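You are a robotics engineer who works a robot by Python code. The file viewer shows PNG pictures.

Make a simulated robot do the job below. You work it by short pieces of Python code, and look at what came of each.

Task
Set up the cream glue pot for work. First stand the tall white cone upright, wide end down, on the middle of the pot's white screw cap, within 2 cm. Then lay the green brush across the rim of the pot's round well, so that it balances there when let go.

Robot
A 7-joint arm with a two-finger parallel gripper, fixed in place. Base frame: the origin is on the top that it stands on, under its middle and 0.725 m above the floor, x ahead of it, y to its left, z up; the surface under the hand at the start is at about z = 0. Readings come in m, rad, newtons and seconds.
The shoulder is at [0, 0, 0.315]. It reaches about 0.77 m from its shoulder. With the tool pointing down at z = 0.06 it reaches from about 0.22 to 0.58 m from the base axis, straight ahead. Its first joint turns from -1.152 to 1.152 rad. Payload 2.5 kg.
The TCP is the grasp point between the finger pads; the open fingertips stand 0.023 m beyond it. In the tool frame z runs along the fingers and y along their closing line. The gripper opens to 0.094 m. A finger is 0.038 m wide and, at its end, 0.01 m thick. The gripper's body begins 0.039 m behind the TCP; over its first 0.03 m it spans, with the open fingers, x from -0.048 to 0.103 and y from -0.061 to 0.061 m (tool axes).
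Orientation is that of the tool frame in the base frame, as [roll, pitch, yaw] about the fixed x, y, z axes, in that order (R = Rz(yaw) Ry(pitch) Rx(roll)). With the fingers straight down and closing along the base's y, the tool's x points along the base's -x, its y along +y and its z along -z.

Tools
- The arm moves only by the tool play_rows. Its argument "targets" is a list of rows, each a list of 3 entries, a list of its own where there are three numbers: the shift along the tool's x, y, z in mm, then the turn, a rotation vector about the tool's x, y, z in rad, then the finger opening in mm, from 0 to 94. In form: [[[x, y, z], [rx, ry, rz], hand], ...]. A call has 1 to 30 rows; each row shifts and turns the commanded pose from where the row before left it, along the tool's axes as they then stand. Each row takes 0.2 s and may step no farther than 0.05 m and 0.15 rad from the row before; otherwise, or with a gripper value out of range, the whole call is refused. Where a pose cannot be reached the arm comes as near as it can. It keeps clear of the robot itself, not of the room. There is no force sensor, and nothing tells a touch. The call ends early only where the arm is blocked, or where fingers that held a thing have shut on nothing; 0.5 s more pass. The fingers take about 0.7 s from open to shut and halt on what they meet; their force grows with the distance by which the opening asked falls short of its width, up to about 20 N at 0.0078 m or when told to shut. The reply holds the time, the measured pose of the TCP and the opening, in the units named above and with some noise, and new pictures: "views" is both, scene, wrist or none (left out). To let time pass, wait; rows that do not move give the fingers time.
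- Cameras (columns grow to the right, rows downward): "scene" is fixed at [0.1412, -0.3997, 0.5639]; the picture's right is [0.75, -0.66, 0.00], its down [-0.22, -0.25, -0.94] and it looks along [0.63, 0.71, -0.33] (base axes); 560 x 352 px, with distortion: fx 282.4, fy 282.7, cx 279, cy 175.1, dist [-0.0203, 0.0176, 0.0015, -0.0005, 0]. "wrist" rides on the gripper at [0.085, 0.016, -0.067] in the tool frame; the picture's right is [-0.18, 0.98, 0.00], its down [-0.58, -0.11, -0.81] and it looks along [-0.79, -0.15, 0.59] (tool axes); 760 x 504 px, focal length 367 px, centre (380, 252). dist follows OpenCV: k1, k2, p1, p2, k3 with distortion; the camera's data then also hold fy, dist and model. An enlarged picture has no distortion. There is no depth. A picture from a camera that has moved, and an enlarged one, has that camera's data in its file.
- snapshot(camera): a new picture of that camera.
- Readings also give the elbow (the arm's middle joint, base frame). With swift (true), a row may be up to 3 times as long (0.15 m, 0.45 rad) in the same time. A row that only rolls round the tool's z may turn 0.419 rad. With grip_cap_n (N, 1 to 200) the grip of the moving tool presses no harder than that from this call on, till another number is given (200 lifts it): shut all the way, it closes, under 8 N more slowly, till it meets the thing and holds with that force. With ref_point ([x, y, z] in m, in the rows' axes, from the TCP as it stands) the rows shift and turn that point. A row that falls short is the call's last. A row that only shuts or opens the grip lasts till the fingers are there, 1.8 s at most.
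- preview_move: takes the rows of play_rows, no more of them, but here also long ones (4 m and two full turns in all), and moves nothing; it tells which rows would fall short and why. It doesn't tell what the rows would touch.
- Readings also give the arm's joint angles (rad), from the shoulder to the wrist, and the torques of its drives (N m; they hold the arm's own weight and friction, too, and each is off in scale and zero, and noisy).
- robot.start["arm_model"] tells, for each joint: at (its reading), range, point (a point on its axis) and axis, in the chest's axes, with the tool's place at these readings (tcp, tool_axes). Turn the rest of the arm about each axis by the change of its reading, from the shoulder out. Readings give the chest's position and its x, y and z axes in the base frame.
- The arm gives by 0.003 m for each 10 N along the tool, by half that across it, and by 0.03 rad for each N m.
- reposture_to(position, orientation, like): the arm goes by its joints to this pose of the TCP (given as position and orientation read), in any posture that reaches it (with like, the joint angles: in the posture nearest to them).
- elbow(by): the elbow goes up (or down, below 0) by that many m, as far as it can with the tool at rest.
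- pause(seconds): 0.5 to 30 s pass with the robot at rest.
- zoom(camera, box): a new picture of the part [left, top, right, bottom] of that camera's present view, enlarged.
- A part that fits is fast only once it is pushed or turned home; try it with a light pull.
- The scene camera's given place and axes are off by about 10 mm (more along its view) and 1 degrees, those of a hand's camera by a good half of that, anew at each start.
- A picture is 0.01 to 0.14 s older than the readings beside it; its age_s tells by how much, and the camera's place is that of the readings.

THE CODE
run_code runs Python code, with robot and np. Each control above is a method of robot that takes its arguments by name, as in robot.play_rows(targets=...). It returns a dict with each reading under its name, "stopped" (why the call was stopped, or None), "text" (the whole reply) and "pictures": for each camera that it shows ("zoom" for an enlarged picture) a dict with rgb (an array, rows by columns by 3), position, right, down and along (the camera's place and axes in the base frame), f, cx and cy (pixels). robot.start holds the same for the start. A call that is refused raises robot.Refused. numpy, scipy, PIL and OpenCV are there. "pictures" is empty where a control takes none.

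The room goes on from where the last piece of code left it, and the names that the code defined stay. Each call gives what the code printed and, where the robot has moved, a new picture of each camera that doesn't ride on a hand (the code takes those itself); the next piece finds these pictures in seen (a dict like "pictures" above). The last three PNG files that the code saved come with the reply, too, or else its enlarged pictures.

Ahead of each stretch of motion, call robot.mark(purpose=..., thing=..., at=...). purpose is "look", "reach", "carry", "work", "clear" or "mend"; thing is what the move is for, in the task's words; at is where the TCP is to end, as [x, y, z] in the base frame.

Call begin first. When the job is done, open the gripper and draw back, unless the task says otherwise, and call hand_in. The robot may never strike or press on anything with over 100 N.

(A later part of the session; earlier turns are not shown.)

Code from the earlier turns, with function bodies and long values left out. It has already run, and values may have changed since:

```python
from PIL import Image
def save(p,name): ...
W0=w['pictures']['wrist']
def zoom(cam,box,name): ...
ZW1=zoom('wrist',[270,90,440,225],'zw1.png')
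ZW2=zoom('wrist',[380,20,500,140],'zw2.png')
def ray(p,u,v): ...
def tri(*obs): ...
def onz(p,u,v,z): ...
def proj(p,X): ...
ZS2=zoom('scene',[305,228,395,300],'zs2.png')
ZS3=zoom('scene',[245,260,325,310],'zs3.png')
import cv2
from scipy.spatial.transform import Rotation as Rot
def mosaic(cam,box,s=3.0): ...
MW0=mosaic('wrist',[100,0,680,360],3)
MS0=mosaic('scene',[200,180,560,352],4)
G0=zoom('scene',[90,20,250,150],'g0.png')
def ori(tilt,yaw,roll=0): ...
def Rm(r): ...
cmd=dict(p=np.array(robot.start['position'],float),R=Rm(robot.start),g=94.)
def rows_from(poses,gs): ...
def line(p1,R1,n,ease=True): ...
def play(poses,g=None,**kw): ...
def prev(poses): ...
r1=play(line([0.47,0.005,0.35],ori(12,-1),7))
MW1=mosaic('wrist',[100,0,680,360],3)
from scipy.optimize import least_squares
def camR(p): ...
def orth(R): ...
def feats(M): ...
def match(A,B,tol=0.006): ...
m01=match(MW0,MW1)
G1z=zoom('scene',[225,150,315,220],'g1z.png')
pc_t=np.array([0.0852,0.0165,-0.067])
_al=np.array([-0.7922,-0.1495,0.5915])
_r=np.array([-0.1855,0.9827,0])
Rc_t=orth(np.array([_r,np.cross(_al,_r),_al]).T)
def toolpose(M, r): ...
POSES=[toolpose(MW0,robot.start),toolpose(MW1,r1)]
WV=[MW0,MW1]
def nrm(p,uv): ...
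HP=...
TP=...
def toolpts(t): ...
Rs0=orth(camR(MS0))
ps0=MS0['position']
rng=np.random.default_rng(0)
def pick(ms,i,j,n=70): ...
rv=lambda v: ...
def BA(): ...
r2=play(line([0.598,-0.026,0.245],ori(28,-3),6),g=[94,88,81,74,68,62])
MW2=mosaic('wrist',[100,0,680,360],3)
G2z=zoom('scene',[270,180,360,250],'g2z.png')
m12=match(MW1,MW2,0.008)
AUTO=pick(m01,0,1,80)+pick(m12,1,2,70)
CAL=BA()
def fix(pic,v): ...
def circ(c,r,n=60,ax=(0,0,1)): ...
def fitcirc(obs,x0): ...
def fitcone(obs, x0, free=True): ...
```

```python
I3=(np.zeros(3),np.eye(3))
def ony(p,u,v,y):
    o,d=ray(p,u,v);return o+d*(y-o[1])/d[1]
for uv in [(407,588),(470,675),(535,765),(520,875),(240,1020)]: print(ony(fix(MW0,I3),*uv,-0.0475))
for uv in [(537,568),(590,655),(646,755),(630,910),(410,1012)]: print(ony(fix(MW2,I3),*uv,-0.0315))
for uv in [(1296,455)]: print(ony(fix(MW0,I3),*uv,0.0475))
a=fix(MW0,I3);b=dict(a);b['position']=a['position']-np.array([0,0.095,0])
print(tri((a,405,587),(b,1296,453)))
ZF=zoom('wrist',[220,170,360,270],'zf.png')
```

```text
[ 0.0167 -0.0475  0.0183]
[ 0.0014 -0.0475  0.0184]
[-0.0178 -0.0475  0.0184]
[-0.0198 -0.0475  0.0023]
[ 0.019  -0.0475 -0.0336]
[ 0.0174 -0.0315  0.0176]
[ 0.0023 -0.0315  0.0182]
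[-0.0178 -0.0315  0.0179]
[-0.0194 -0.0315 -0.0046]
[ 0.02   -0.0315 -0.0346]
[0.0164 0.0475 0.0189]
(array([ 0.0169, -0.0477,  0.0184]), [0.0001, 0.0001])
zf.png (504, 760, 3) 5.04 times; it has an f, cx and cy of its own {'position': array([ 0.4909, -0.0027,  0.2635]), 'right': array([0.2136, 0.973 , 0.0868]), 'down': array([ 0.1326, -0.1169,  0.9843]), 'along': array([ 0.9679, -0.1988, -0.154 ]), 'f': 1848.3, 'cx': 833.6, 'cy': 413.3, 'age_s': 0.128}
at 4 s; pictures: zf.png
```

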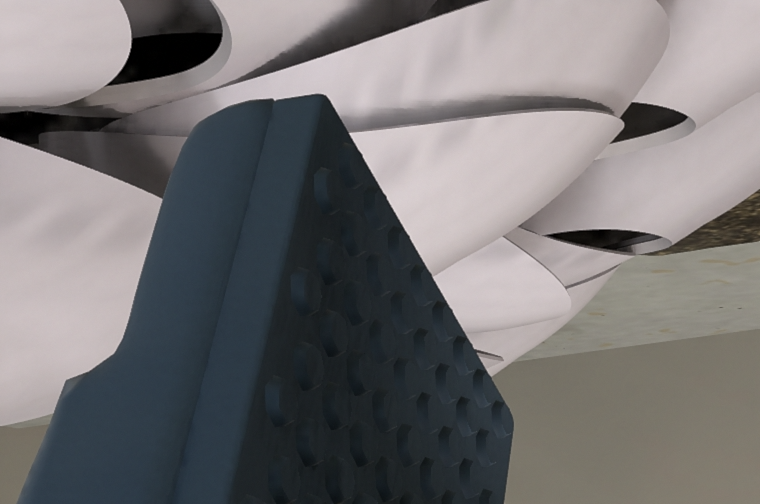

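```python
import inspect
def BA():
    nP=len(POSES)
    def cams(x):
        pc=pc_t+x[0:3];Rc=Rc_t@rv(x[3:6]);C={-1:(ps0+x[6:9],Rs0@rv(x[9:12]))};T=[]
        for i,(p,R) in enumerate(POSES):
            d=x[19+6*i:25+6*i];p=p+d[:3];R=R@rv(d[3:]);T.append((p,R));C[i]=(p+R@pc,R@Rc)
        return pc,Rc,C,T
    def trip(C,obs):
        A=np.zeros((3,3));b=np.zeros(3)
        for v,pic,uv in obs:
            o,R=C[v];d=R@np.append(nrm(pic,uv),1);d/=np.linalg.norm(d);M=np.eye(3)-np.outer(d,d);A+=M;b+=M@o
        return np.linalg.solve(A,b)
    def res(x):
        pc,Rc,C,T=cams(x);r=[]
        def e(o,R,X,pic,uv,s): q=R.T@(X-o);return (q[:2]/q[2]-nrm(pic,uv))/s
        for grp,s in ((HP.values(),0.001),(AUTO,0.0006)):
            for obs in grp:
                X=trip(C,obs)
                for v,pic,uv in obs: r.append(e(*C[v],X,pic,uv,s))
        for X,obs in zip(toolpts(x[12:19]),TP):
            for v,pic,uv in obs:
                if v=='w': r.append(e(pc,Rc,X,pic,uv,0.003))
                else: r.append(e(*C[-1],T[v][0]+T[v][1]@X,pic,uv,0.001))
        r=np.concatenate(r);r=np.sign(r)*np.sqrt(2*4*(np.sqrt(1+r*r/4)-1))
        pr=[x[0:3]/0.004,x[3:6]/0.007,x[6:9]/0.009,x[9:12]/0.012]
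        d=Rc@np.append(nrm(MW0,(470,675)),1);q=pc+d*(-0.0478-pc[1])/d[1];pr.append([(q[2]-0.0225)/0.0005])
        for i in range(nP): pr+=[x[19+6*i:22+6*i]/0.0005,x[22+6*i:25+6*i]/0.0012]
        return np.concatenate([r]+pr)
    x0=np.zeros(19+6*nP);x0[12:19]=[0.02,0.04,0.02,-0.045,0.01,-0.06,-0.035]
    s=least_squares(res,x0,x_scale=0.003,max_nfev=30)
    print('cost',s.cost,len(s.fun));print('wrist',s.x[:6]);print('scene',s.x[6:12]);print('tool',s.x[12:19])
    pc,Rc,C,T=cams(s.x)
    for n,o in HP.items(): print(n,trip(C,o))
    return dict(pc=pc,Rc=Rc,C=C,T=T,x=s.x)
CAL=BA()
CAP=fitcirc([(fix(ZW1,0),[(150,395),(200,362),(266,410),(220,442)]),(fix(MW1,1),[(389,505),(440,476),(542,530),(490,563)]),(fix(MW2,2),[(50,420),(200,442),(284,500),(180,539),(50,522)]),(fix(ZS2,-1),[(298,192),(345,164),(408,205),(365,230)])],[0.618,-0.142,0.18,0.024]);print('cap',CAP)
CONE=fitcone([(fix(ZW1,0),[(446,300),(472,440),(559,300),(528,435)]),(fix(MW1,1),[(762,350),(803,550),(906,350),(873,550)]),(fix(MW2,2),[(692,60),(786,460),(974,70),(938,470)]),(fix(ZS2,-1),[(161,70),(128,200),(213,70),(229,200)])],[0.646,-0.029,0.016,0.15,0,0]);print('cone',CONE)
RIM=fitcirc([(fix(ZW1,0),[(434,245),(470,203),(510,197),(555,210),(575,250)]),(fix(MW1,1),[(748,282),(790,228),(840,221),(895,234),(921,285)]),(fix(ZS2,-1),[(119,228),(124,212),(135,256),(165,266)])],[0.646,-0.029,0.08,0.03]);print('rim',RIM)
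```

```text
cost 103.48023124723208 743
wrist [ 0.0084  0.0013  0.0015 -0.0018 -0.0119  0.0008]
scene [ 0.0128 -0.0065 -0.0127  0.0266 -0.0102  0.0138]
tool [ 0.0246  0.0391  0.0216 -0.0485  0.01   -0.0646 -0.0342]
tab [1.6773 0.1492 0.0043]
cb1 [ 0.8896 -0.055   0.0289]
cb2 [0.4788 0.1041 0.0276]
cb3 [ 0.492  -0.0872  0.0272]
cb4 [ 0.4967 -0.0947  0.0275]
hole [0.5049 0.0853 0.0307]
br1 [0.6273 0.0407 0.0291]
br2 [0.634  0.0769 0.0321]
cap [ 0.6193 -0.1423  0.1795]
tip [ 0.6476 -0.0293  0.1925]
shoe [ 0.8062 -0.0048  0.0765]
shoe2 [ 1.0888 -0.058   0.0746]
shoe3 [1.2377 0.0008 0.0739]
stick [ 0.5137 -0.1234  0.0266]
cap (array([ 0.6194, -0.1419,  0.1804,  0.0228]), np.float64(0.0006585345582638333))
cone (array([ 0.648 , -0.0282,  0.0179,  0.1651, -0.0028, -0.0204]), np.float64(0.00022725515244583286))
rim (array([ 0.6484, -0.0264,  0.0823,  0.0311]), np.float64(0.001402374441310049))
at 4 s; pictures: none, as the robot has not moved
```

```python
robot.mark(purpose='reach',thing='tall white cone',at=[0.648,-0.0285,0.171])
r3=play(line([0.6500,-0.029,0.1715],ori(28,-3),5))
MW3=mosaic('wrist',[100,0,680,360],3)
r4=play([(cmd['p'],cmd['R'])],g=0,grip_cap_n=12)
MW4=mosaic('wrist',[100,0,680,360],3); save(MW4,'mw4.png')
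S4=zoom('scene',[285,215,395,300],'s4.png')
```

```text
t: 4.9
position: [0.6479, -0.0284, 0.171]
orientation: [-3.142, 0.485, 3.09]
opening: 0.0623
joint angles: [0.042, 1.138, -0.002, 0.841, -0.002, 0.677, 0.009]
joint torques: [0.53, -15.13, -0.29, -4.64, 0.0, -0.48, -0.01]
elbow: [0.2843, -0.014, 0.4166]
joints allow a turn about the tool's z of: [3.316, -3.316]
chest position: [0.0001, -0.0005, 0.3145]
chest axes: [[1.0, 0.0, 0.0], [0.0, 1.0, 0.0], [0.0, 0.0, 1.0]]
stopped None err mm [-2.1  0.6 -0.5] rot [-0.0008  0.0037 -0.0007]
t: 6.4
position: [0.6478, -0.0283, 0.1711]
orientation: [3.14, 0.485, 3.09]
opening: 0.036
joint angles: [0.042, 1.136, -0.002, 0.843, -0.002, 0.677, 0.009]
joint torques: [0.7, -14.5, -0.25, -4.89, 0.01, -0.41, -0.03]
elbow: [0.2834, -0.0154, 0.4164]
joints allow a turn about the tool's z of: [3.316, -3.316]
chest position: [0.0001, -0.0005, 0.3145]
chest axes: [[1.0, 0.0, 0.0], [0.0, 1.0, 0.0], [0.0, 0.0, 1.0]]
stopped None err mm [-2.2  0.7 -0.4] rot [-0.002   0.0037 -0.0007]
s4.png (350, 560, 3) 4.10 times; it has an f, cx and cy of its own {'position': array([ 0.1413, -0.3997,  0.5639]), 'right': array([ 0.7479, -0.6638,  0.    ]), 'down': array([-0.2192, -0.247 , -0.9439]), 'along': array([ 0.6266,  0.7059, -0.3303]), 'f': 1158.3, 'cx': 28.5, 'cy': -163.4, 'age_s': 0.136}
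at 10 s; pictures: scene, mw4.png, s4.png
```

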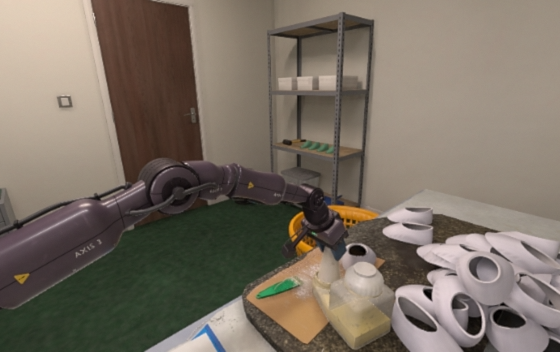

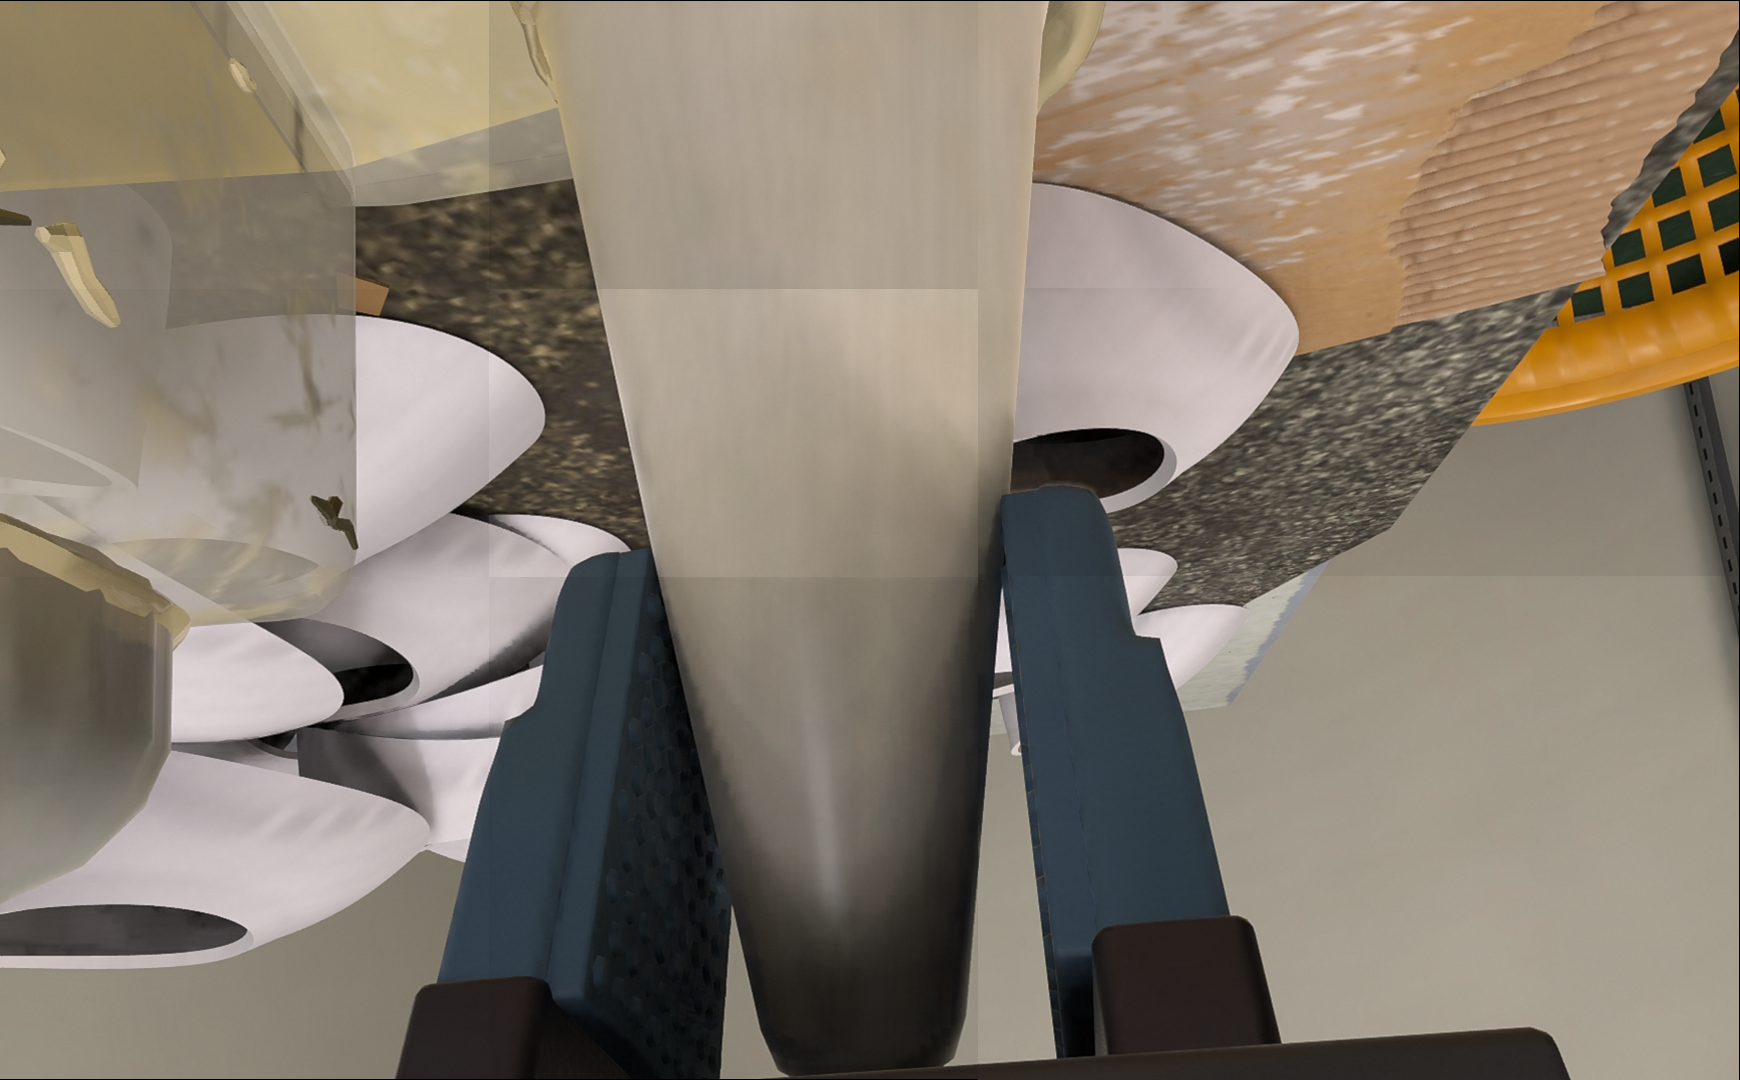

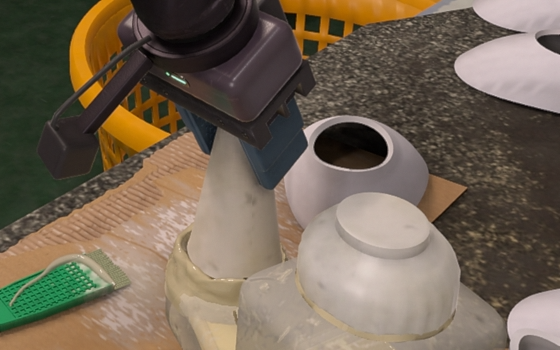

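```python
robot.mark(purpose='carry',thing='tall white cone',at=[0.6194,-0.142,0.277])
r5=play(line([0.6500,-0.029,0.305],ori(28,-3),7))
S5=zoom('scene',[285,195,385,265],'s5.png')
S5b=zoom('scene',[290,250,385,310],'s5b.png')
W5=robot.snapshot(camera='wrist')['pictures']['wrist'];save(W5,'w5.png')
```

```text
t: 11.7
position: [0.6487, -0.0301, 0.3054]
orientation: [-3.142, 0.485, 3.09]
opening: 0.036
joint angles: [0.044, 1.011, -0.002, 0.634, -0.002, 1.014, 0.009]
joint torques: [0.51, -14.83, -0.29, -4.84, -0.01, -0.49, -0.01]
elbow: [0.268, -0.0121, 0.4481]
joints allow a turn about the tool's z of: [3.142, -3.142]
chest position: [0.0001, -0.0005, 0.3145]
chest axes: [[1.0, 0.0, 0.0], [0.0, 1.0, 0.0], [0.0, 0.0, 1.0]]
stopped None err mm [-1.3 -1.1  0.4] rot [-0.0008  0.0037 -0.0007]
s5.png (350, 560, 3) 5.00 times; it has an f, cx and cy of its own {'position': array([ 0.1413, -0.3997,  0.5639]), 'right': array([ 0.7479, -0.6638,  0.    ]), 'down': array([-0.2192, -0.247 , -0.9439]), 'along': array([ 0.6266,  0.7059, -0.3303]), 'f': 1411.0, 'cx': -0.9, 'cy': -99.6, 'age_s': 0.122}
s5b.png (350, 560, 3) 5.80 times; it has an f, cx and cy of its own {'position': array([ 0.1413, -0.3997,  0.5639]), 'right': array([ 0.7479, -0.6638,  0.    ]), 'down': array([-0.2192, -0.247 , -0.9439]), 'along': array([ 0.6266,  0.7059, -0.3303]), 'f': 1639.1, 'cx': -61.1, 'cy': -434.5, 'age_s': 0.122}
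at 12 s; pictures: scene, s5.png, s5b.png, w5.png
```

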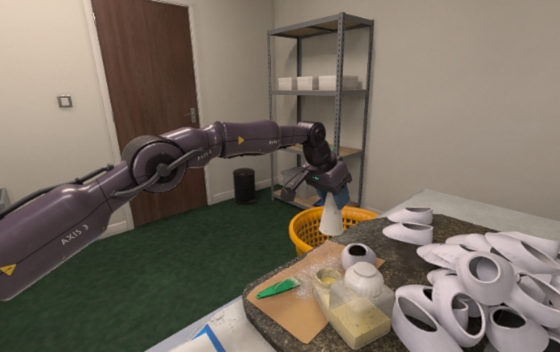

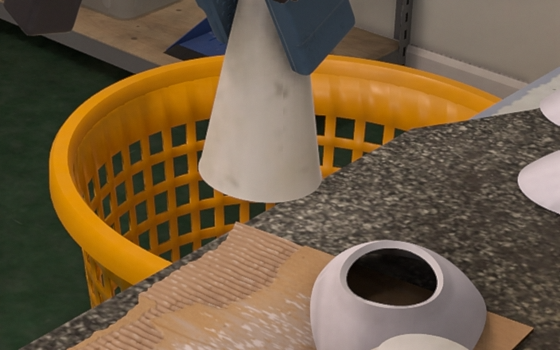

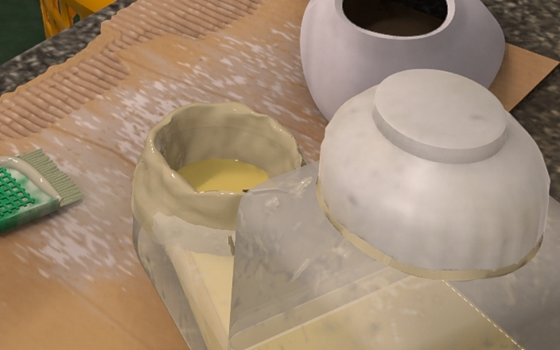

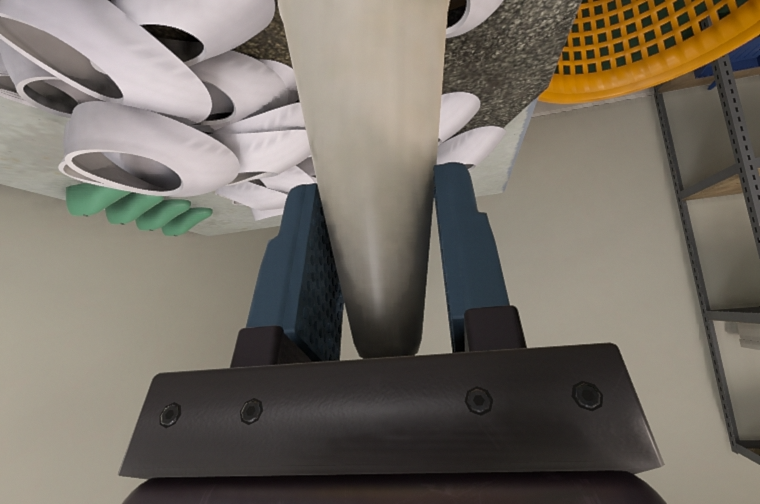

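```python
T5=toolpose(W5,r5)
def fitcone2(obs,base,x0):
    # x: base centre xyz, tilt x,y, base radius
    def res(x):
        c=x[:3];a=np.array([x[3],x[4],1]);a/=np.linalg.norm(a);out=[]
        for p,uvs in obs:
            for uv in uvs:
                o,d=ray(p,*uv);t=np.linalg.norm(c-o)+np.linspace(-0.12,0.12,2400);P=o+t[:,None]*d-c;h=P@a
                out.append((np.linalg.norm(P-np.outer(h,a),axis=1)-(x[5]-0.1651*h)).min())
        for p,uvs in base:
            for uv in uvs:
                o,d=ray(p,*uv);q=o+d*((c-o)@a)/(d@a);out.append(np.linalg.norm(q-c)-x[5])
        return out
    s=least_squares(res,x0,x_scale=[.001,.001,.001,.01,.01,.001]);return s.x,np.abs(s.fun).max()
WE=[(560,110),(602,300),(640,500),(733,900),(1037,110),(1023,300),(1013,440),(990,720),(967,980)]
C5=fitcone2([(fix(MW4,T5),WE),(fix(S5,-1),[(222,70),(203,150),(312,90),(319,150)])],[(fix(S5,-1),[(199,168),(215,189),(240,199),(270,202),(300,197),(321,178)])],[0.648,-0.028,0.21,0,0,0.029]);print(C5,T5[0],C5[0][:3]-T5[0])
# has it slipped? compare W5 edges with MW4
for u,v in WE: 
    uu,vv=u/3+100,v/3
    row=np.asarray(W5['rgb'])[int(vv),int(uu)-4:int(uu)+5].mean(1);print(round(uu,1),row.round())
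for uv in [(153,135),(175,110),(215,103),(260,115),(295,148),(190,187),(220,194),(163,160)]: print(onz(fix(S5b,-1),*uv,0.0825))
print(fitcirc([(fix(S5b,-1),[(153,135),(175,110),(215,103),(260,115),(295,148),(190,187),(220,194),(163,160)]),(fix(ZW1,0),[(432,245),(468,200),(510,194),(557,207),(578,250)]),(fix(MW1,1),[(745,282),(788,225),(840,218),(897,231),(925,285)])],[0.646,-0.029,0.08,0.03]))
```

```text
(array([ 0.6469, -0.0279,  0.2168, -0.0061, -0.02  ,  0.0289]), np.float64(0.0005260612717205432)) [ 0.6491 -0.0297  0.3056] [-0.0022  0.0018 -0.0888]
286.7 [ 56.  48.  39.  74. 164. 172. 164. 162. 165.]
300.7 [ 59.  25.  30. 110. 182. 175. 169. 166. 167.]
313.3 [121. 121. 119. 119. 137. 167. 159. 151. 150.]
344.3 [41. 40. 41. 44. 47. 47. 47. 48. 52.]
445.7 [155. 157. 157. 158. 159. 155. 155. 154. 155.]
441.0 [161. 159. 159. 161. 188. 191. 186. 183. 185.]
437.7 [136. 133. 131. 131. 134. 132. 137. 142. 145.]
430.0 [ 36.  36.  28.  59. 133. 142. 137. 137. 138.]
422.3 [ 27.  29.  31.  30.  69. 144. 150. 148. 148.]
[0.6308 0.0026 0.0825]
[0.6518 0.0078 0.0825]
[ 0.6693 -0.0012  0.0825]
[ 0.6774 -0.0207  0.0825]
[ 0.6702 -0.0458  0.0825]
[ 0.6162 -0.0314  0.0825]
[ 0.6221 -0.0429  0.0825]
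[ 0.6211 -0.0118  0.0825]
(array([ 0.6456, -0.0257,  0.0843,  0.0315]), np.float64(0.0025147807543315324))
at 12 s; pictures: none, as the robot has not moved
```

```python
cb_t=T5[1].T@(C5[0][:3]-T5[0]);ax=np.array([C5[0][3],C5[0][4],1]);ax/=np.linalg.norm(ax)
Rfix=rv(np.cross(ax,[0,0,1]));Rz=Rot.from_euler('z',-8,degrees=True).as_matrix()
Rcmd=Rz@Rfix@cmd['R'];Ract=Rz@Rfix@T5[1]
capc=np.array([0.6194,-0.1419,0.1804])
pact=capc-Ract@cb_t;print(pact)
bias=np.array([-0.0014,0.0007,0.0])
pc_=pact-bias
def bez(ctrl,R1,n,ease=True):
    P=[cmd['p']]+[np.array(c,float) for c in ctrl];R=cmd['R'];w=Rot.from_matrix(R.T@R1).as_rotvec()
    from math import comb
    m=len(P)-1;t=np.linspace(0,1,400);B=sum(comb(m,i)*np.outer(t**i*(1-t)**(m-i),P[i]) for i in range(m+1))
    L=np.r_[0,np.cumsum(np.linalg.norm(np.diff(B,axis=0),axis=1))];L/=L[-1]
    s=np.arange(1,n+1)/n
    if ease: s=0.4*s+0.6*(3*s**2-2*s**3)
    return [(np.array([np.interp(a,L,B[:,k]) for k in range(3)]),R@rv(w*a)) for a in s]
robot.mark(purpose='carry',thing='tall white cone',at=pact.tolist())
r6=play(bez([pc_+[0,0,0.036],pc_+[0,0,0.009]],Rcmd,7))
S6=zoom('scene',[320,228,414,287],'s6.png')
W6=robot.snapshot(camera='wrist')['pictures']['wrist'];save(W6,'w6.png')
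```

```text
[ 0.6221 -0.1423  0.2692]
t: 13.6
position: [0.6225, -0.1423, 0.2792]
orientation: [-3.121, 0.48, 2.959]
opening: 0.036
joint angles: [0.213, 0.949, -0.024, 0.833, 0.021, 0.878, -0.044]
joint torques: [0.16, -13.69, -0.49, -5.44, -0.04, -0.32, 0.02]
elbow: [0.2556, -0.055, 0.4693]
joints allow a turn about the tool's z of: [3.316, -3.316]
chest position: [0.0001, -0.0005, 0.3145]
chest axes: [[1.0, 0.0, 0.0], [0.0, 1.0, 0.0], [0.0, 0.0, 1.0]]
stopped None err mm [-0.9838  0.6617  0.9974] rot [-0.0017  0.0036  0.0011]
s6.png (350, 560, 3) 5.90 times; it has an f, cx and cy of its own {'position': array([ 0.1413, -0.3997,  0.5639]), 'right': array([ 0.7479, -0.6638,  0.    ]), 'down': array([-0.2192, -0.247 , -0.9439]), 'along': array([ 0.6266,  0.7059, -0.3303]), 'f': 1666.1, 'cx': -241.3, 'cy': -311.8, 'age_s': 0.136}
at 14 s; pictures: scene, s6.png, w6.png
```

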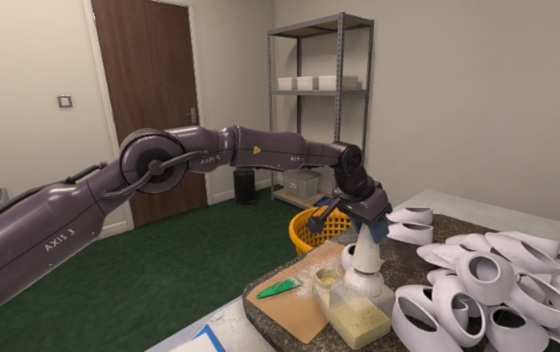

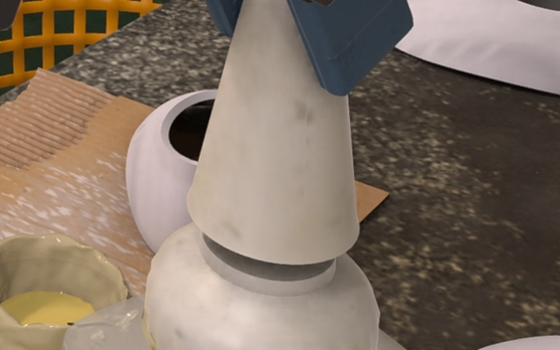

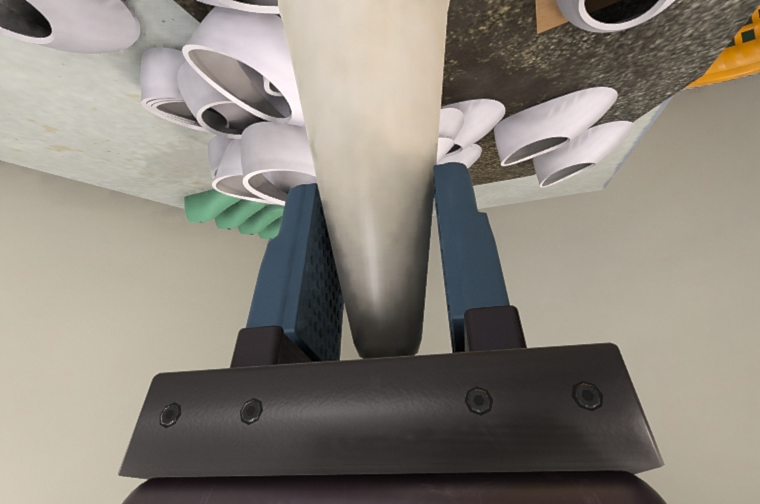

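```python
T6=toolpose(W6,r6)
print('pred',T6[0]+T6[1]@cb_t)
C6=fitcone2([(fix(MW4,T6),WE),(fix(S6,-1),[(222,70),(198,170),(350,130),(356,200)])],[(fix(S6,-1),[(188,212),(205,236),(240,256),(290,265),(330,260),(358,235)])],[0.62,-0.142,0.19,0,0,0.029]);print(C6)
def overlay(p,curves,name,k=2):
    im=cv2.resize(np.asarray(p['rgb']).astype('uint8'),None,fx=k,fy=k,interpolation=cv2.INTER_CUBIC)
    cols=[(255,0,0),(0,0,255),(0,200,0),(255,0,255),(0,200,200)]
    for i,c in enumerate(curves):
        cv2.polylines(im,[np.round((proj(p,c)*k-0.5)*16).astype(np.int32)],False,cols[i%5],1,cv2.LINE_AA,4)
    Image.fromarray(im).save(name)
overlay(fix(S6,-1),[circ(capc,0.0228),circ(T6[0]+T6[1]@cb_t,0.0289)],'o6.png')
```

```text
pred [ 0.6203 -0.1416  0.191 ]
(array([ 0.6213, -0.142 ,  0.1899, -0.0127,  0.0047,  0.0291]), np.float64(0.0006836158323574489))
at 14 s; pictures: o6.png
```

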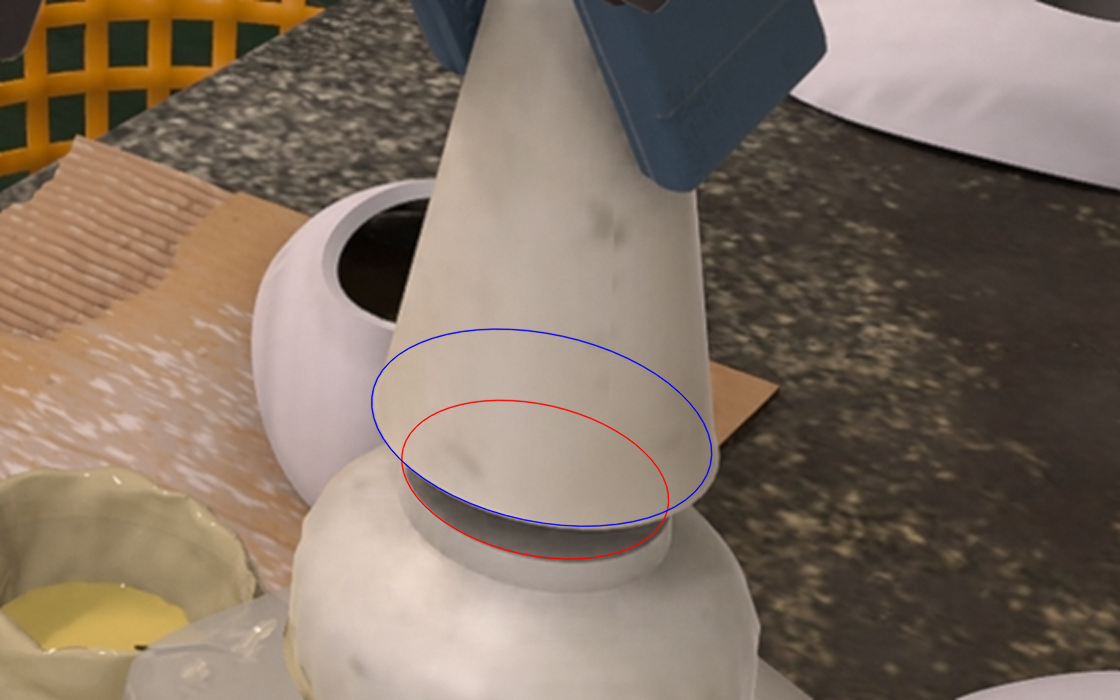

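```python
r7=play(line(cmd['p']+[-0.0014,0,-0.0115],cmd['R'],3))
S7=zoom('scene',[320,228,414,287],'s7.png')
W7=robot.snapshot(camera='wrist')['pictures']['wrist'];save(W7,'w7.png')
T7=toolpose(W7,r7);print(T7[0]+T7[1]@cb_t)
overlay(fix(S7,-1),[circ(capc,0.0289)],'o7.png')
```

```text
t: 14.5
position: [0.6207, -0.1426, 0.2664]
orientation: [-3.121, 0.48, 2.959]
opening: 0.036
joint angles: [0.215, 0.951, -0.023, 0.871, 0.023, 0.84, -0.047]
joint torques: [0.19, -14.34, -0.36, -4.81, 0.0, -0.48, 0.01]
elbow: [0.2556, -0.055, 0.4693]
joints allow a turn about the tool's z of: [3.316, -3.316]
chest position: [0.0001, -0.0005, 0.3145]
chest axes: [[1.0, 0.0, 0.0], [0.0, 1.0, 0.0], [0.0, 0.0, 1.0]]
stopped None err mm [-1.3838  0.3617 -0.3026] rot [-0.0017  0.0036  0.0011]
s7.png (350, 560, 3) 5.90 times; it has an f, cx and cy of its own {'position': array([ 0.1413, -0.3997,  0.5639]), 'right': array([ 0.7479, -0.6638,  0.    ]), 'down': array([-0.2192, -0.247 , -0.9439]), 'along': array([ 0.6266,  0.7059, -0.3303]), 'f': 1666.1, 'cx': -241.3, 'cy': -311.8, 'age_s': 0.117}
[ 0.6177 -0.1418  0.1779]
at 15 s; pictures: scene, s7.png, w7.png, o7.png
```

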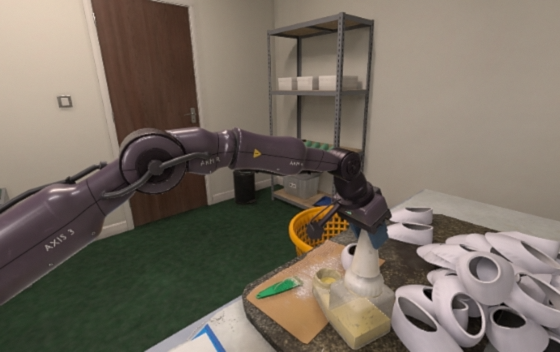

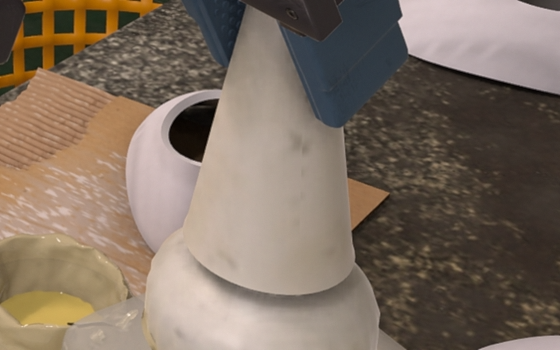

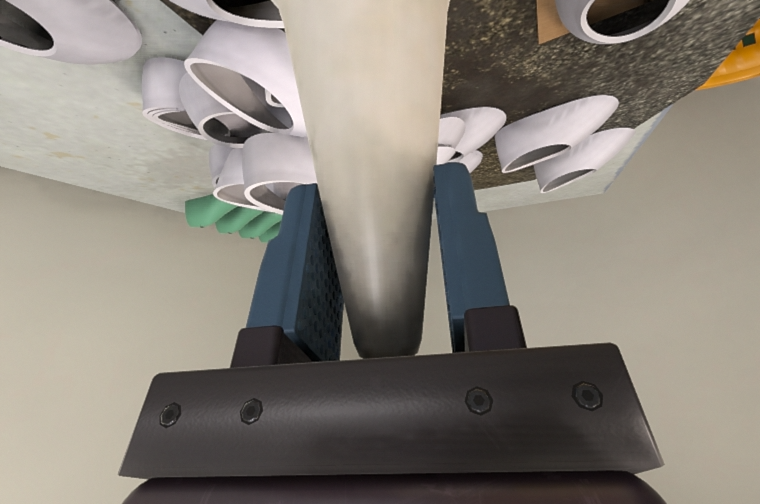

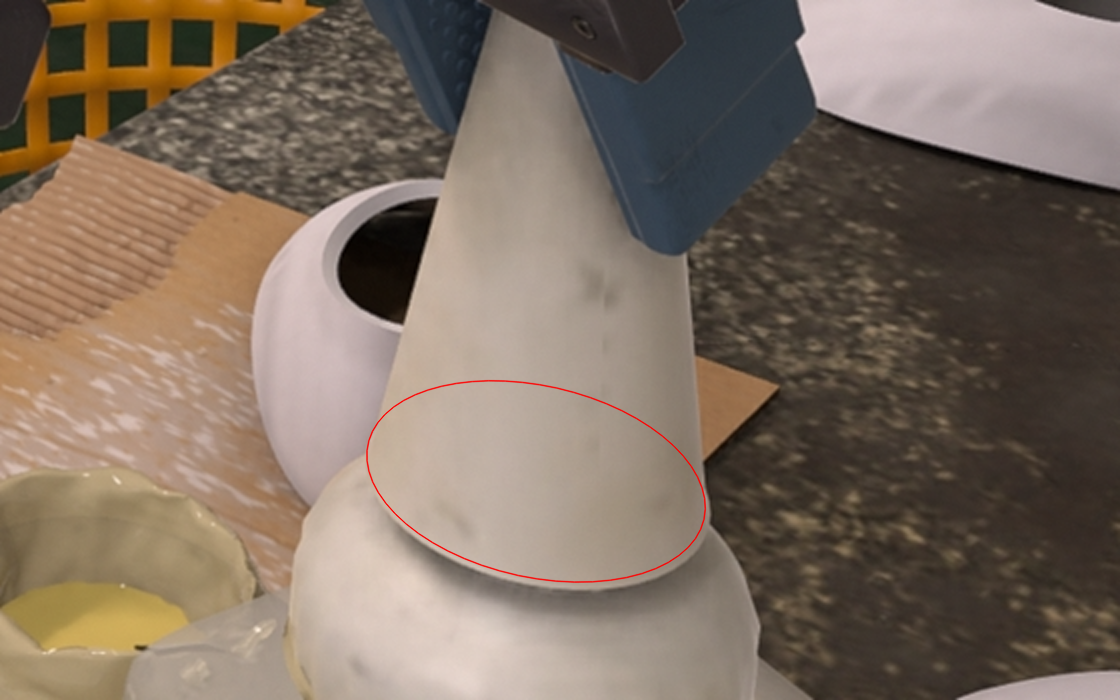

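```python
a=np.asarray(W6['rgb']).astype('uint8')[0:380,250:490];b=np.asarray(W7['rgb']).astype('uint8')[0:380,250:490]
Image.fromarray(cv2.resize(np.hstack([a,b]),None,fx=3,fy=3,interpolation=cv2.INTER_CUBIC)).save('cmp.png')
C7=fitcone2([(fix(MW4,T7),WE),(fix(S7,-1),[(219,100),(193,200),(346,160),(352,230)])],[(fix(S7,-1),[(184,240),(201,265),(240,288),(290,295),(325,290),(355,265)])],[0.62,-0.142,0.19,0,0,0.029]);print(C7)
print(fitcirc([(fix(S6,-1),[(207,262),(230,281),(280,295),(315,290),(334,272)]),(fix(MW2,2),[(40,377),(150,388),(250,427),(283,465)]),(fix(MW1,1),[(395,474),(445,458),(510,471),(543,505)])],[0.619,-0.142,0.174,0.023]))
Z7=zoom('wrist',[250,0,490,160],'z7.png')
```

```text
(array([ 0.6195, -0.1426,  0.1788, -0.0089,  0.0028,  0.029 ]), np.float64(0.0006044760513318551))
(array([ 0.6192, -0.1421,  0.1746,  0.0234]), np.float64(0.001042757491115754))
z7.png (504, 760, 3) 3.15 times; it has an f, cx and cy of its own {'position': array([ 0.5186, -0.1051,  0.2869]), 'right': array([0.3489, 0.9349, 0.0664]), 'down': array([ 0.1243, -0.1163,  0.9854]), 'along': array([ 0.9289, -0.3356, -0.1567]), 'f': 1155.2, 'cx': 411.5, 'cy': 793.8, 'age_s': 0.142}
at 15 s; pictures: cmp.png, z7.png
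```

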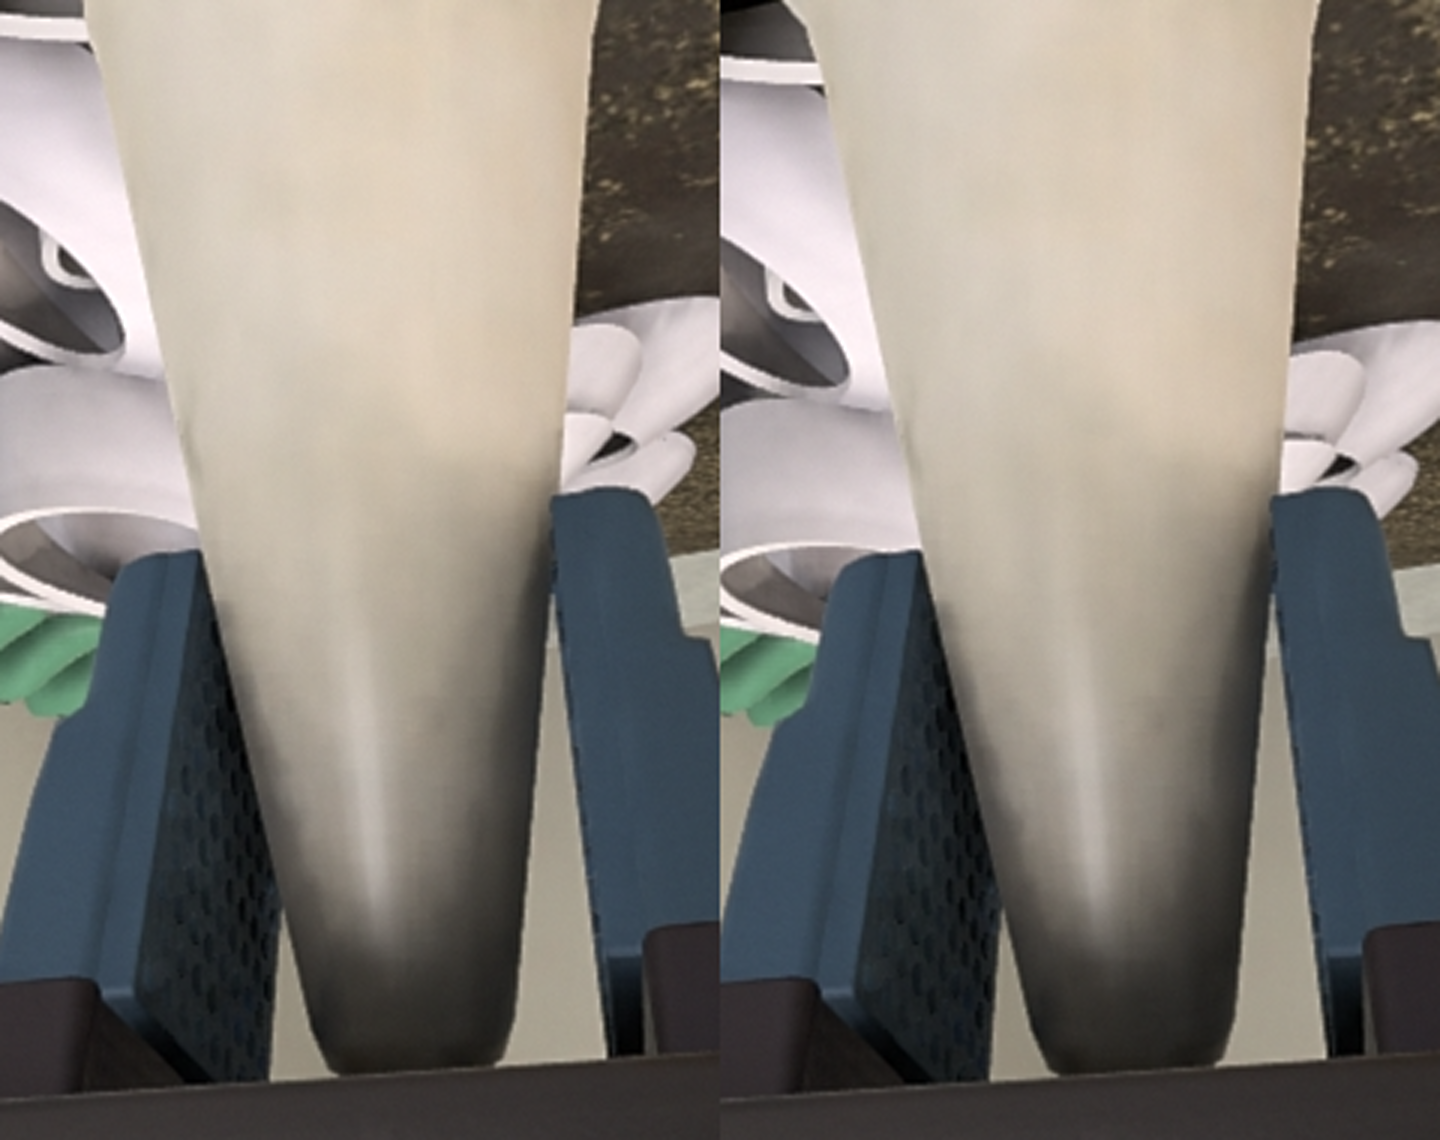

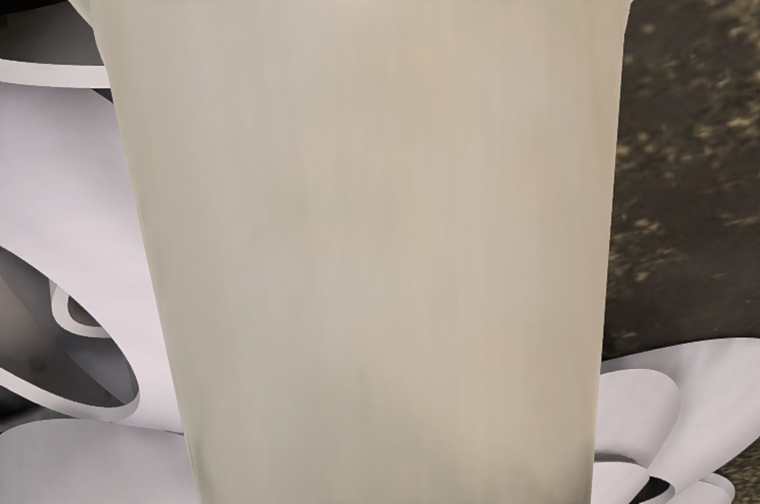

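```python
r8=play(line(cmd['p']+[0,0.0003,-0.0042],cmd['R'],2))
S8=zoom('scene',[320,228,414,287],'s8.png')
W8=robot.snapshot(camera='wrist')['pictures']['wrist'];save(W8,'w8.png')
T8=toolpose(W8,r8);print(T8[0]+T8[1]@cb_t)
overlay(fix(S8,-1),[circ(capc,0.0289),circ(capc-[0,0,0.0062],0.0289)],'o8.png')
```

```text
t: 15.4
position: [0.6204, -0.1429, 0.2614]
orientation: [-3.121, 0.48, 2.959]
opening: 0.036
joint angles: [0.215, 0.955, -0.023, 0.88, 0.023, 0.827, -0.045]
joint torques: [0.59, -13.88, -0.37, -4.96, 0.01, -0.51, -0.03]
elbow: [0.2533, -0.0563, 0.4644]
joints allow a turn about the tool's z of: [3.316, -3.316]
chest position: [0.0001, -0.0005, 0.3145]
chest axes: [[1.0, 0.0, 0.0], [0.0, 1.0, 0.0], [0.0, 0.0, 1.0]]
stopped None err mm [-1.6838 -0.2383 -1.1026] rot [-0.0017  0.0036  0.0011]
s8.png (350, 560, 3) 5.90 times; it has an f, cx and cy of its own {'position': array([ 0.1413, -0.3997,  0.5639]), 'right': array([ 0.7479, -0.6638,  0.    ]), 'down': array([-0.2192, -0.247 , -0.9439]), 'along': array([ 0.6266,  0.7059, -0.3303]), 'f': 1666.1, 'cx': -241.3, 'cy': -311.8, 'age_s': 0.132}
[ 0.618  -0.1422  0.1738]
at 15 s; pictures: scene, s8.png, w8.png, o8.png
```

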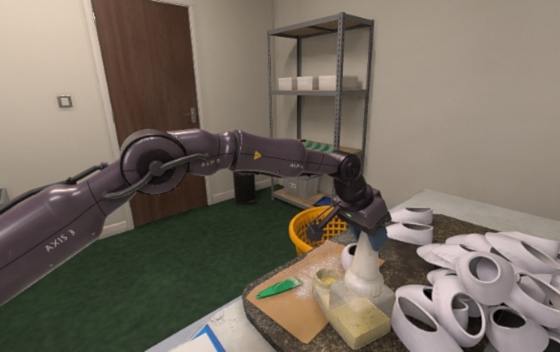

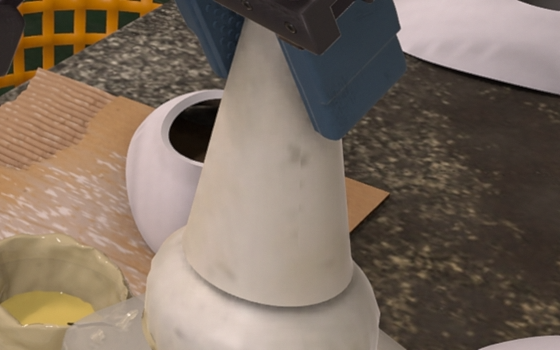

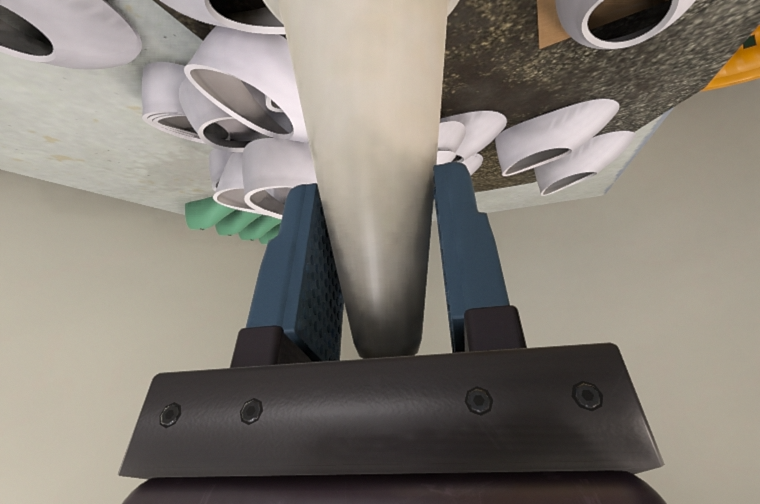

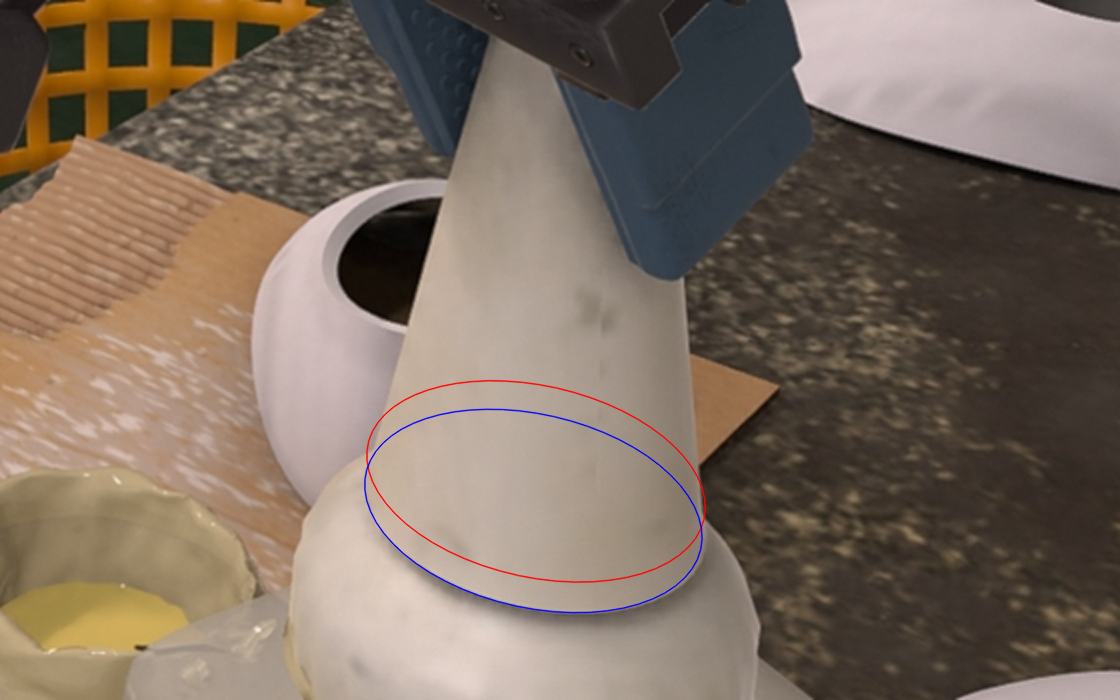

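```python
a=fix(ZW2,0);b=fix(ZS3,-1)
for n,u,v in [('hole',(419,86),(96,253)),('h-',(391,99),(113,258)),('h+',(446,101),(94,229)),('g-',(360,220),(216,227)),('g+',(439,221),(182,184)),('glue tip',(393,229),(207,205)),('f-',(323,402),(383,170)),('b-',(319,428),(411,168)),('b+',(413,430),(360,109))]:
    print(n,tri((a,*u),(b,*v)))
# side wall height
for top,bot,P in [((113,258),(114,270),(391,99)),((218,231),(219,243),(355,220)),((383,170),(383,180),(323,402))]:
    X=tri((a,*P),(b,*top))[0];o,d=ray(b,*bot);t=((X-o)[:2]@d[:2])/(d[:2]@d[:2]);print(X,o+t*d)
L=[(391,99),(372,165),(355,220),(343,265),(333,330),(322,400)];Rr=[(447,101),(446,165),(444,222),(441,270),(431,325),(417,400)]
for l,r in zip(L,Rr):
    p,q=onz(a,*l,0.034),onz(a,*r,0.034);print(p,q,(p+q)/2,np.linalg.norm(p-q))
# tank corners
m1=fix(MW1,1);s0=fix(MS0,-1);m0=fix(MW0,0);m2=fix(MW2,2)
print('tank near/+y low',tri((m0,732,357),(m1,603,100),(s0,517,520)))
print('tank near/+y top',tri((m0,733,500),(m1,625,335),(s0,526,415)))
print('tank far/+y top',tri((m0,728,590),(m1,640,483),(m2,490,320)))
B1=zoom('scene',[250,268,310,305],'b1.png')
```

```text
hole (array([0.5049, 0.0853, 0.0307]), [0.0003, 0.0003])
h- (array([0.5057, 0.0758, 0.0341]), [0.0003, 0.0003])
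h+ (array([0.5104, 0.0936, 0.0331]), [0.0002, 0.0002])
g- (array([0.5443, 0.0627, 0.0339]), [0.0003, 0.0003])
g+ (array([0.5502, 0.0898, 0.0337]), [0.0003, 0.0003])
glue tip (array([0.5495, 0.0738, 0.0342]), [0.0004, 0.0004])
f- (array([0.6135, 0.0432, 0.0336]), [0.0005, 0.0005])
b- (array([0.6272, 0.0407, 0.0291]), [0.0011, 0.0011])
b+ (array([0.6341, 0.0769, 0.0321]), [0.0003, 0.0003])
[0.5057 0.0758 0.0341] [0.5056 0.0759 0.0284]
[0.5441 0.061  0.0335] [0.544  0.0611 0.0276]
[0.6135 0.0432 0.0336] [0.6133 0.0434 0.0285]
[0.5061 0.0757 0.034 ] [0.5102 0.0937 0.034 ] [0.5081 0.0847 0.034 ] 0.01850168423478076
[0.5264 0.0681 0.034 ] [0.5312 0.0928 0.034 ] [0.5288 0.0804 0.034 ] 0.025128912309865272
[0.5443 0.0609 0.034 ] [0.551  0.0914 0.034 ] [0.5477 0.0762 0.034 ] 0.031232793584789444
[0.5599 0.0554 0.034 ] [0.5686 0.0898 0.034 ] [0.5643 0.0726 0.034 ] 0.03544703282630773
[0.5844 0.0496 0.034 ] [0.5894 0.0854 0.034 ] [0.5869 0.0675 0.034 ] 0.03613514817362647
[0.6129 0.0428 0.034 ] [0.6199 0.0789 0.034 ] [0.6164 0.0608 0.034 ] 0.036732783012284664
tank near/+y low (array([ 0.5783, -0.085 ,  0.0579]), [0.0007, 0.0009, 0.0004])
tank near/+y top (array([ 0.5968, -0.0837,  0.1333]), [0.0103, 0.0039, 0.014])
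tank far/+y top (array([ 0.6777, -0.11  ,  0.1267]), [0.0003, 0.0003, 0.0001])
b1.png (350, 560, 3) 9.31 times; it has an f, cx and cy of its own {'position': array([ 0.1413, -0.3997,  0.5639]), 'right': array([ 0.7479, -0.6638,  0.    ]), 'down': array([-0.2192, -0.247 , -0.9439]), 'along': array([ 0.6266,  0.7059, -0.3303]), 'f': 2629.7, 'cx': 270.0, 'cy': -862.6, 'age_s': 0.132}
at 15 s; pictures: b1.png
```

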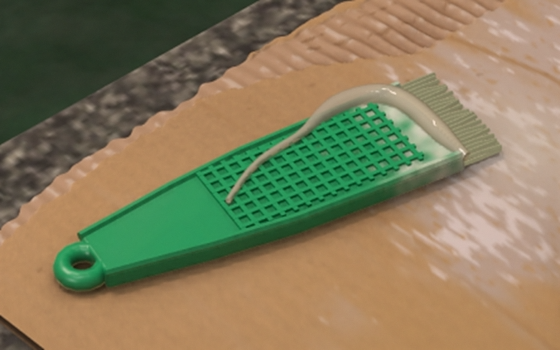

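```python
def box(x0,x1,y0,y1,z0,z1,n=7):
    return np.array(np.meshgrid(np.linspace(x0,x1,n),np.linspace(y0,y1,n),np.linspace(z0,z1,n))).reshape(3,-1).T
def grip_pts(g):
    h=g/2000
    return np.vstack([box(-.02,.02,h,h+.018,-.045,.023),box(-.02,.02,-h-.018,-h,-.045,.023),box(-.048,.035,-.061,.061,-.1,-.044),box(.07,.12,-.005,.04,-.095,-.04)])
def clear(poses,g):
    out=[];P=[(cmd['p'],cmd['R'])]+poses
    for (p0,_),(p1,R) in zip(P[:-1],P[1:]):
        m=1
        for a in (0.33,0.66,1):
            X=p0+(p1-p0)*a+grip_pts(g)@R.T;r=np.linalg.norm(X[:,:2]-capc[:2],axis=1)
            zz=np.clip(X[:,2],0.173,0.294);d=np.hypot(np.maximum(r-(0.029-0.165*(zz-0.173)),0),X[:,2]-zz)
            q=(X-capc)@Rot.from_euler('z',-13,degrees=True).as_matrix();d2=np.linalg.norm(np.maximum(np.c_[abs(q[:,0])-0.06,abs(q[:,1])-0.05,X[:,2]-0.17],0),axis=1)
            m=min(m,d.min(),d2.min())
        out.append(round(m,3))
    return out
bdir=np.array([np.cos(np.radians(-12.45)),np.sin(np.radians(-12.45)),0]);b0=np.array([0.5081,0.0847,0])
TH=22;Rb=ori(TH,-12.45)
pg=b0+bdir*0.065;pg[2]=0.0283+0.023*np.cos(np.radians(TH))+0.019*np.sin(np.radians(TH));print(pg)
pre=pg-Rb[:,2]*0.04
path=bez([[0.505,-0.125,0.33],[0.505,0.085,0.22],pre-bias],Rb,13)
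print(clear(path,62));prev(path+[(pg,Rb),(np.array([0.652,-0.027,0.14]),Rb),(np.array([0.652,-0.027,0.108]),Rb)])
```

```text
[0.5716 0.0707 0.0567]
[np.float64(0.012), np.float64(0.014), np.float64(0.012), np.float64(0.023), np.float64(0.044), np.float64(0.063), np.float64(0.065), np.float64(0.063), np.float64(0.069), np.float64(0.083), np.float64(0.088), np.float64(0.087), np.float64(0.087)]
every row is in reach
at 15 s; pictures: scene
```

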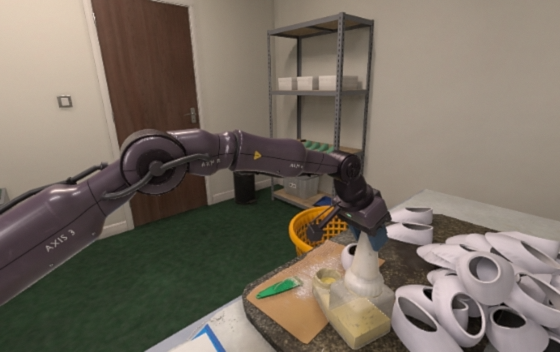

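```python
robot.mark(purpose='clear',thing='tall white cone',at=[0.6205,-0.1427,0.2605])
q=(cmd['p']+[0,0,-0.0012],cmd['R'])
r9=play([q,q],g=[0,62])
S9=zoom('scene',[320,228,414,287],'s9.png')
W9=robot.snapshot(camera='wrist')['pictures']['wrist'];save(W9,'w9.png')
```

```text
t: 16.0
position: [0.6201, -0.1414, 0.261]
orientation: [-3.121, 0.48, 2.959]
opening: 0.0619
joint angles: [0.215, 0.956, -0.023, 0.881, 0.023, 0.824, -0.045]
joint torques: [0.62, -14.05, -0.39, -4.99, 0.01, -0.39, -0.03]
elbow: [0.2533, -0.0563, 0.4644]
joints allow a turn about the tool's z of: [3.316, -3.316]
chest position: [0.0001, -0.0005, 0.3145]
chest axes: [[1.0, 0.0, 0.0], [0.0, 1.0, 0.0], [0.0, 0.0, 1.0]]
stopped None err mm [-1.9838  1.2617 -0.3026] rot [-0.0017  0.0036  0.0011]
s9.png (350, 560, 3) 5.90 times; it has an f, cx and cy of its own {'position': array([ 0.1413, -0.3997,  0.5639]), 'right': array([ 0.7479, -0.6638,  0.    ]), 'down': array([-0.2192, -0.247 , -0.9439]), 'along': array([ 0.6266,  0.7059, -0.3303]), 'f': 1666.1, 'cx': -241.3, 'cy': -311.8, 'age_s': 0.114}
at 16 s; pictures: scene, s9.png, w9.png
```

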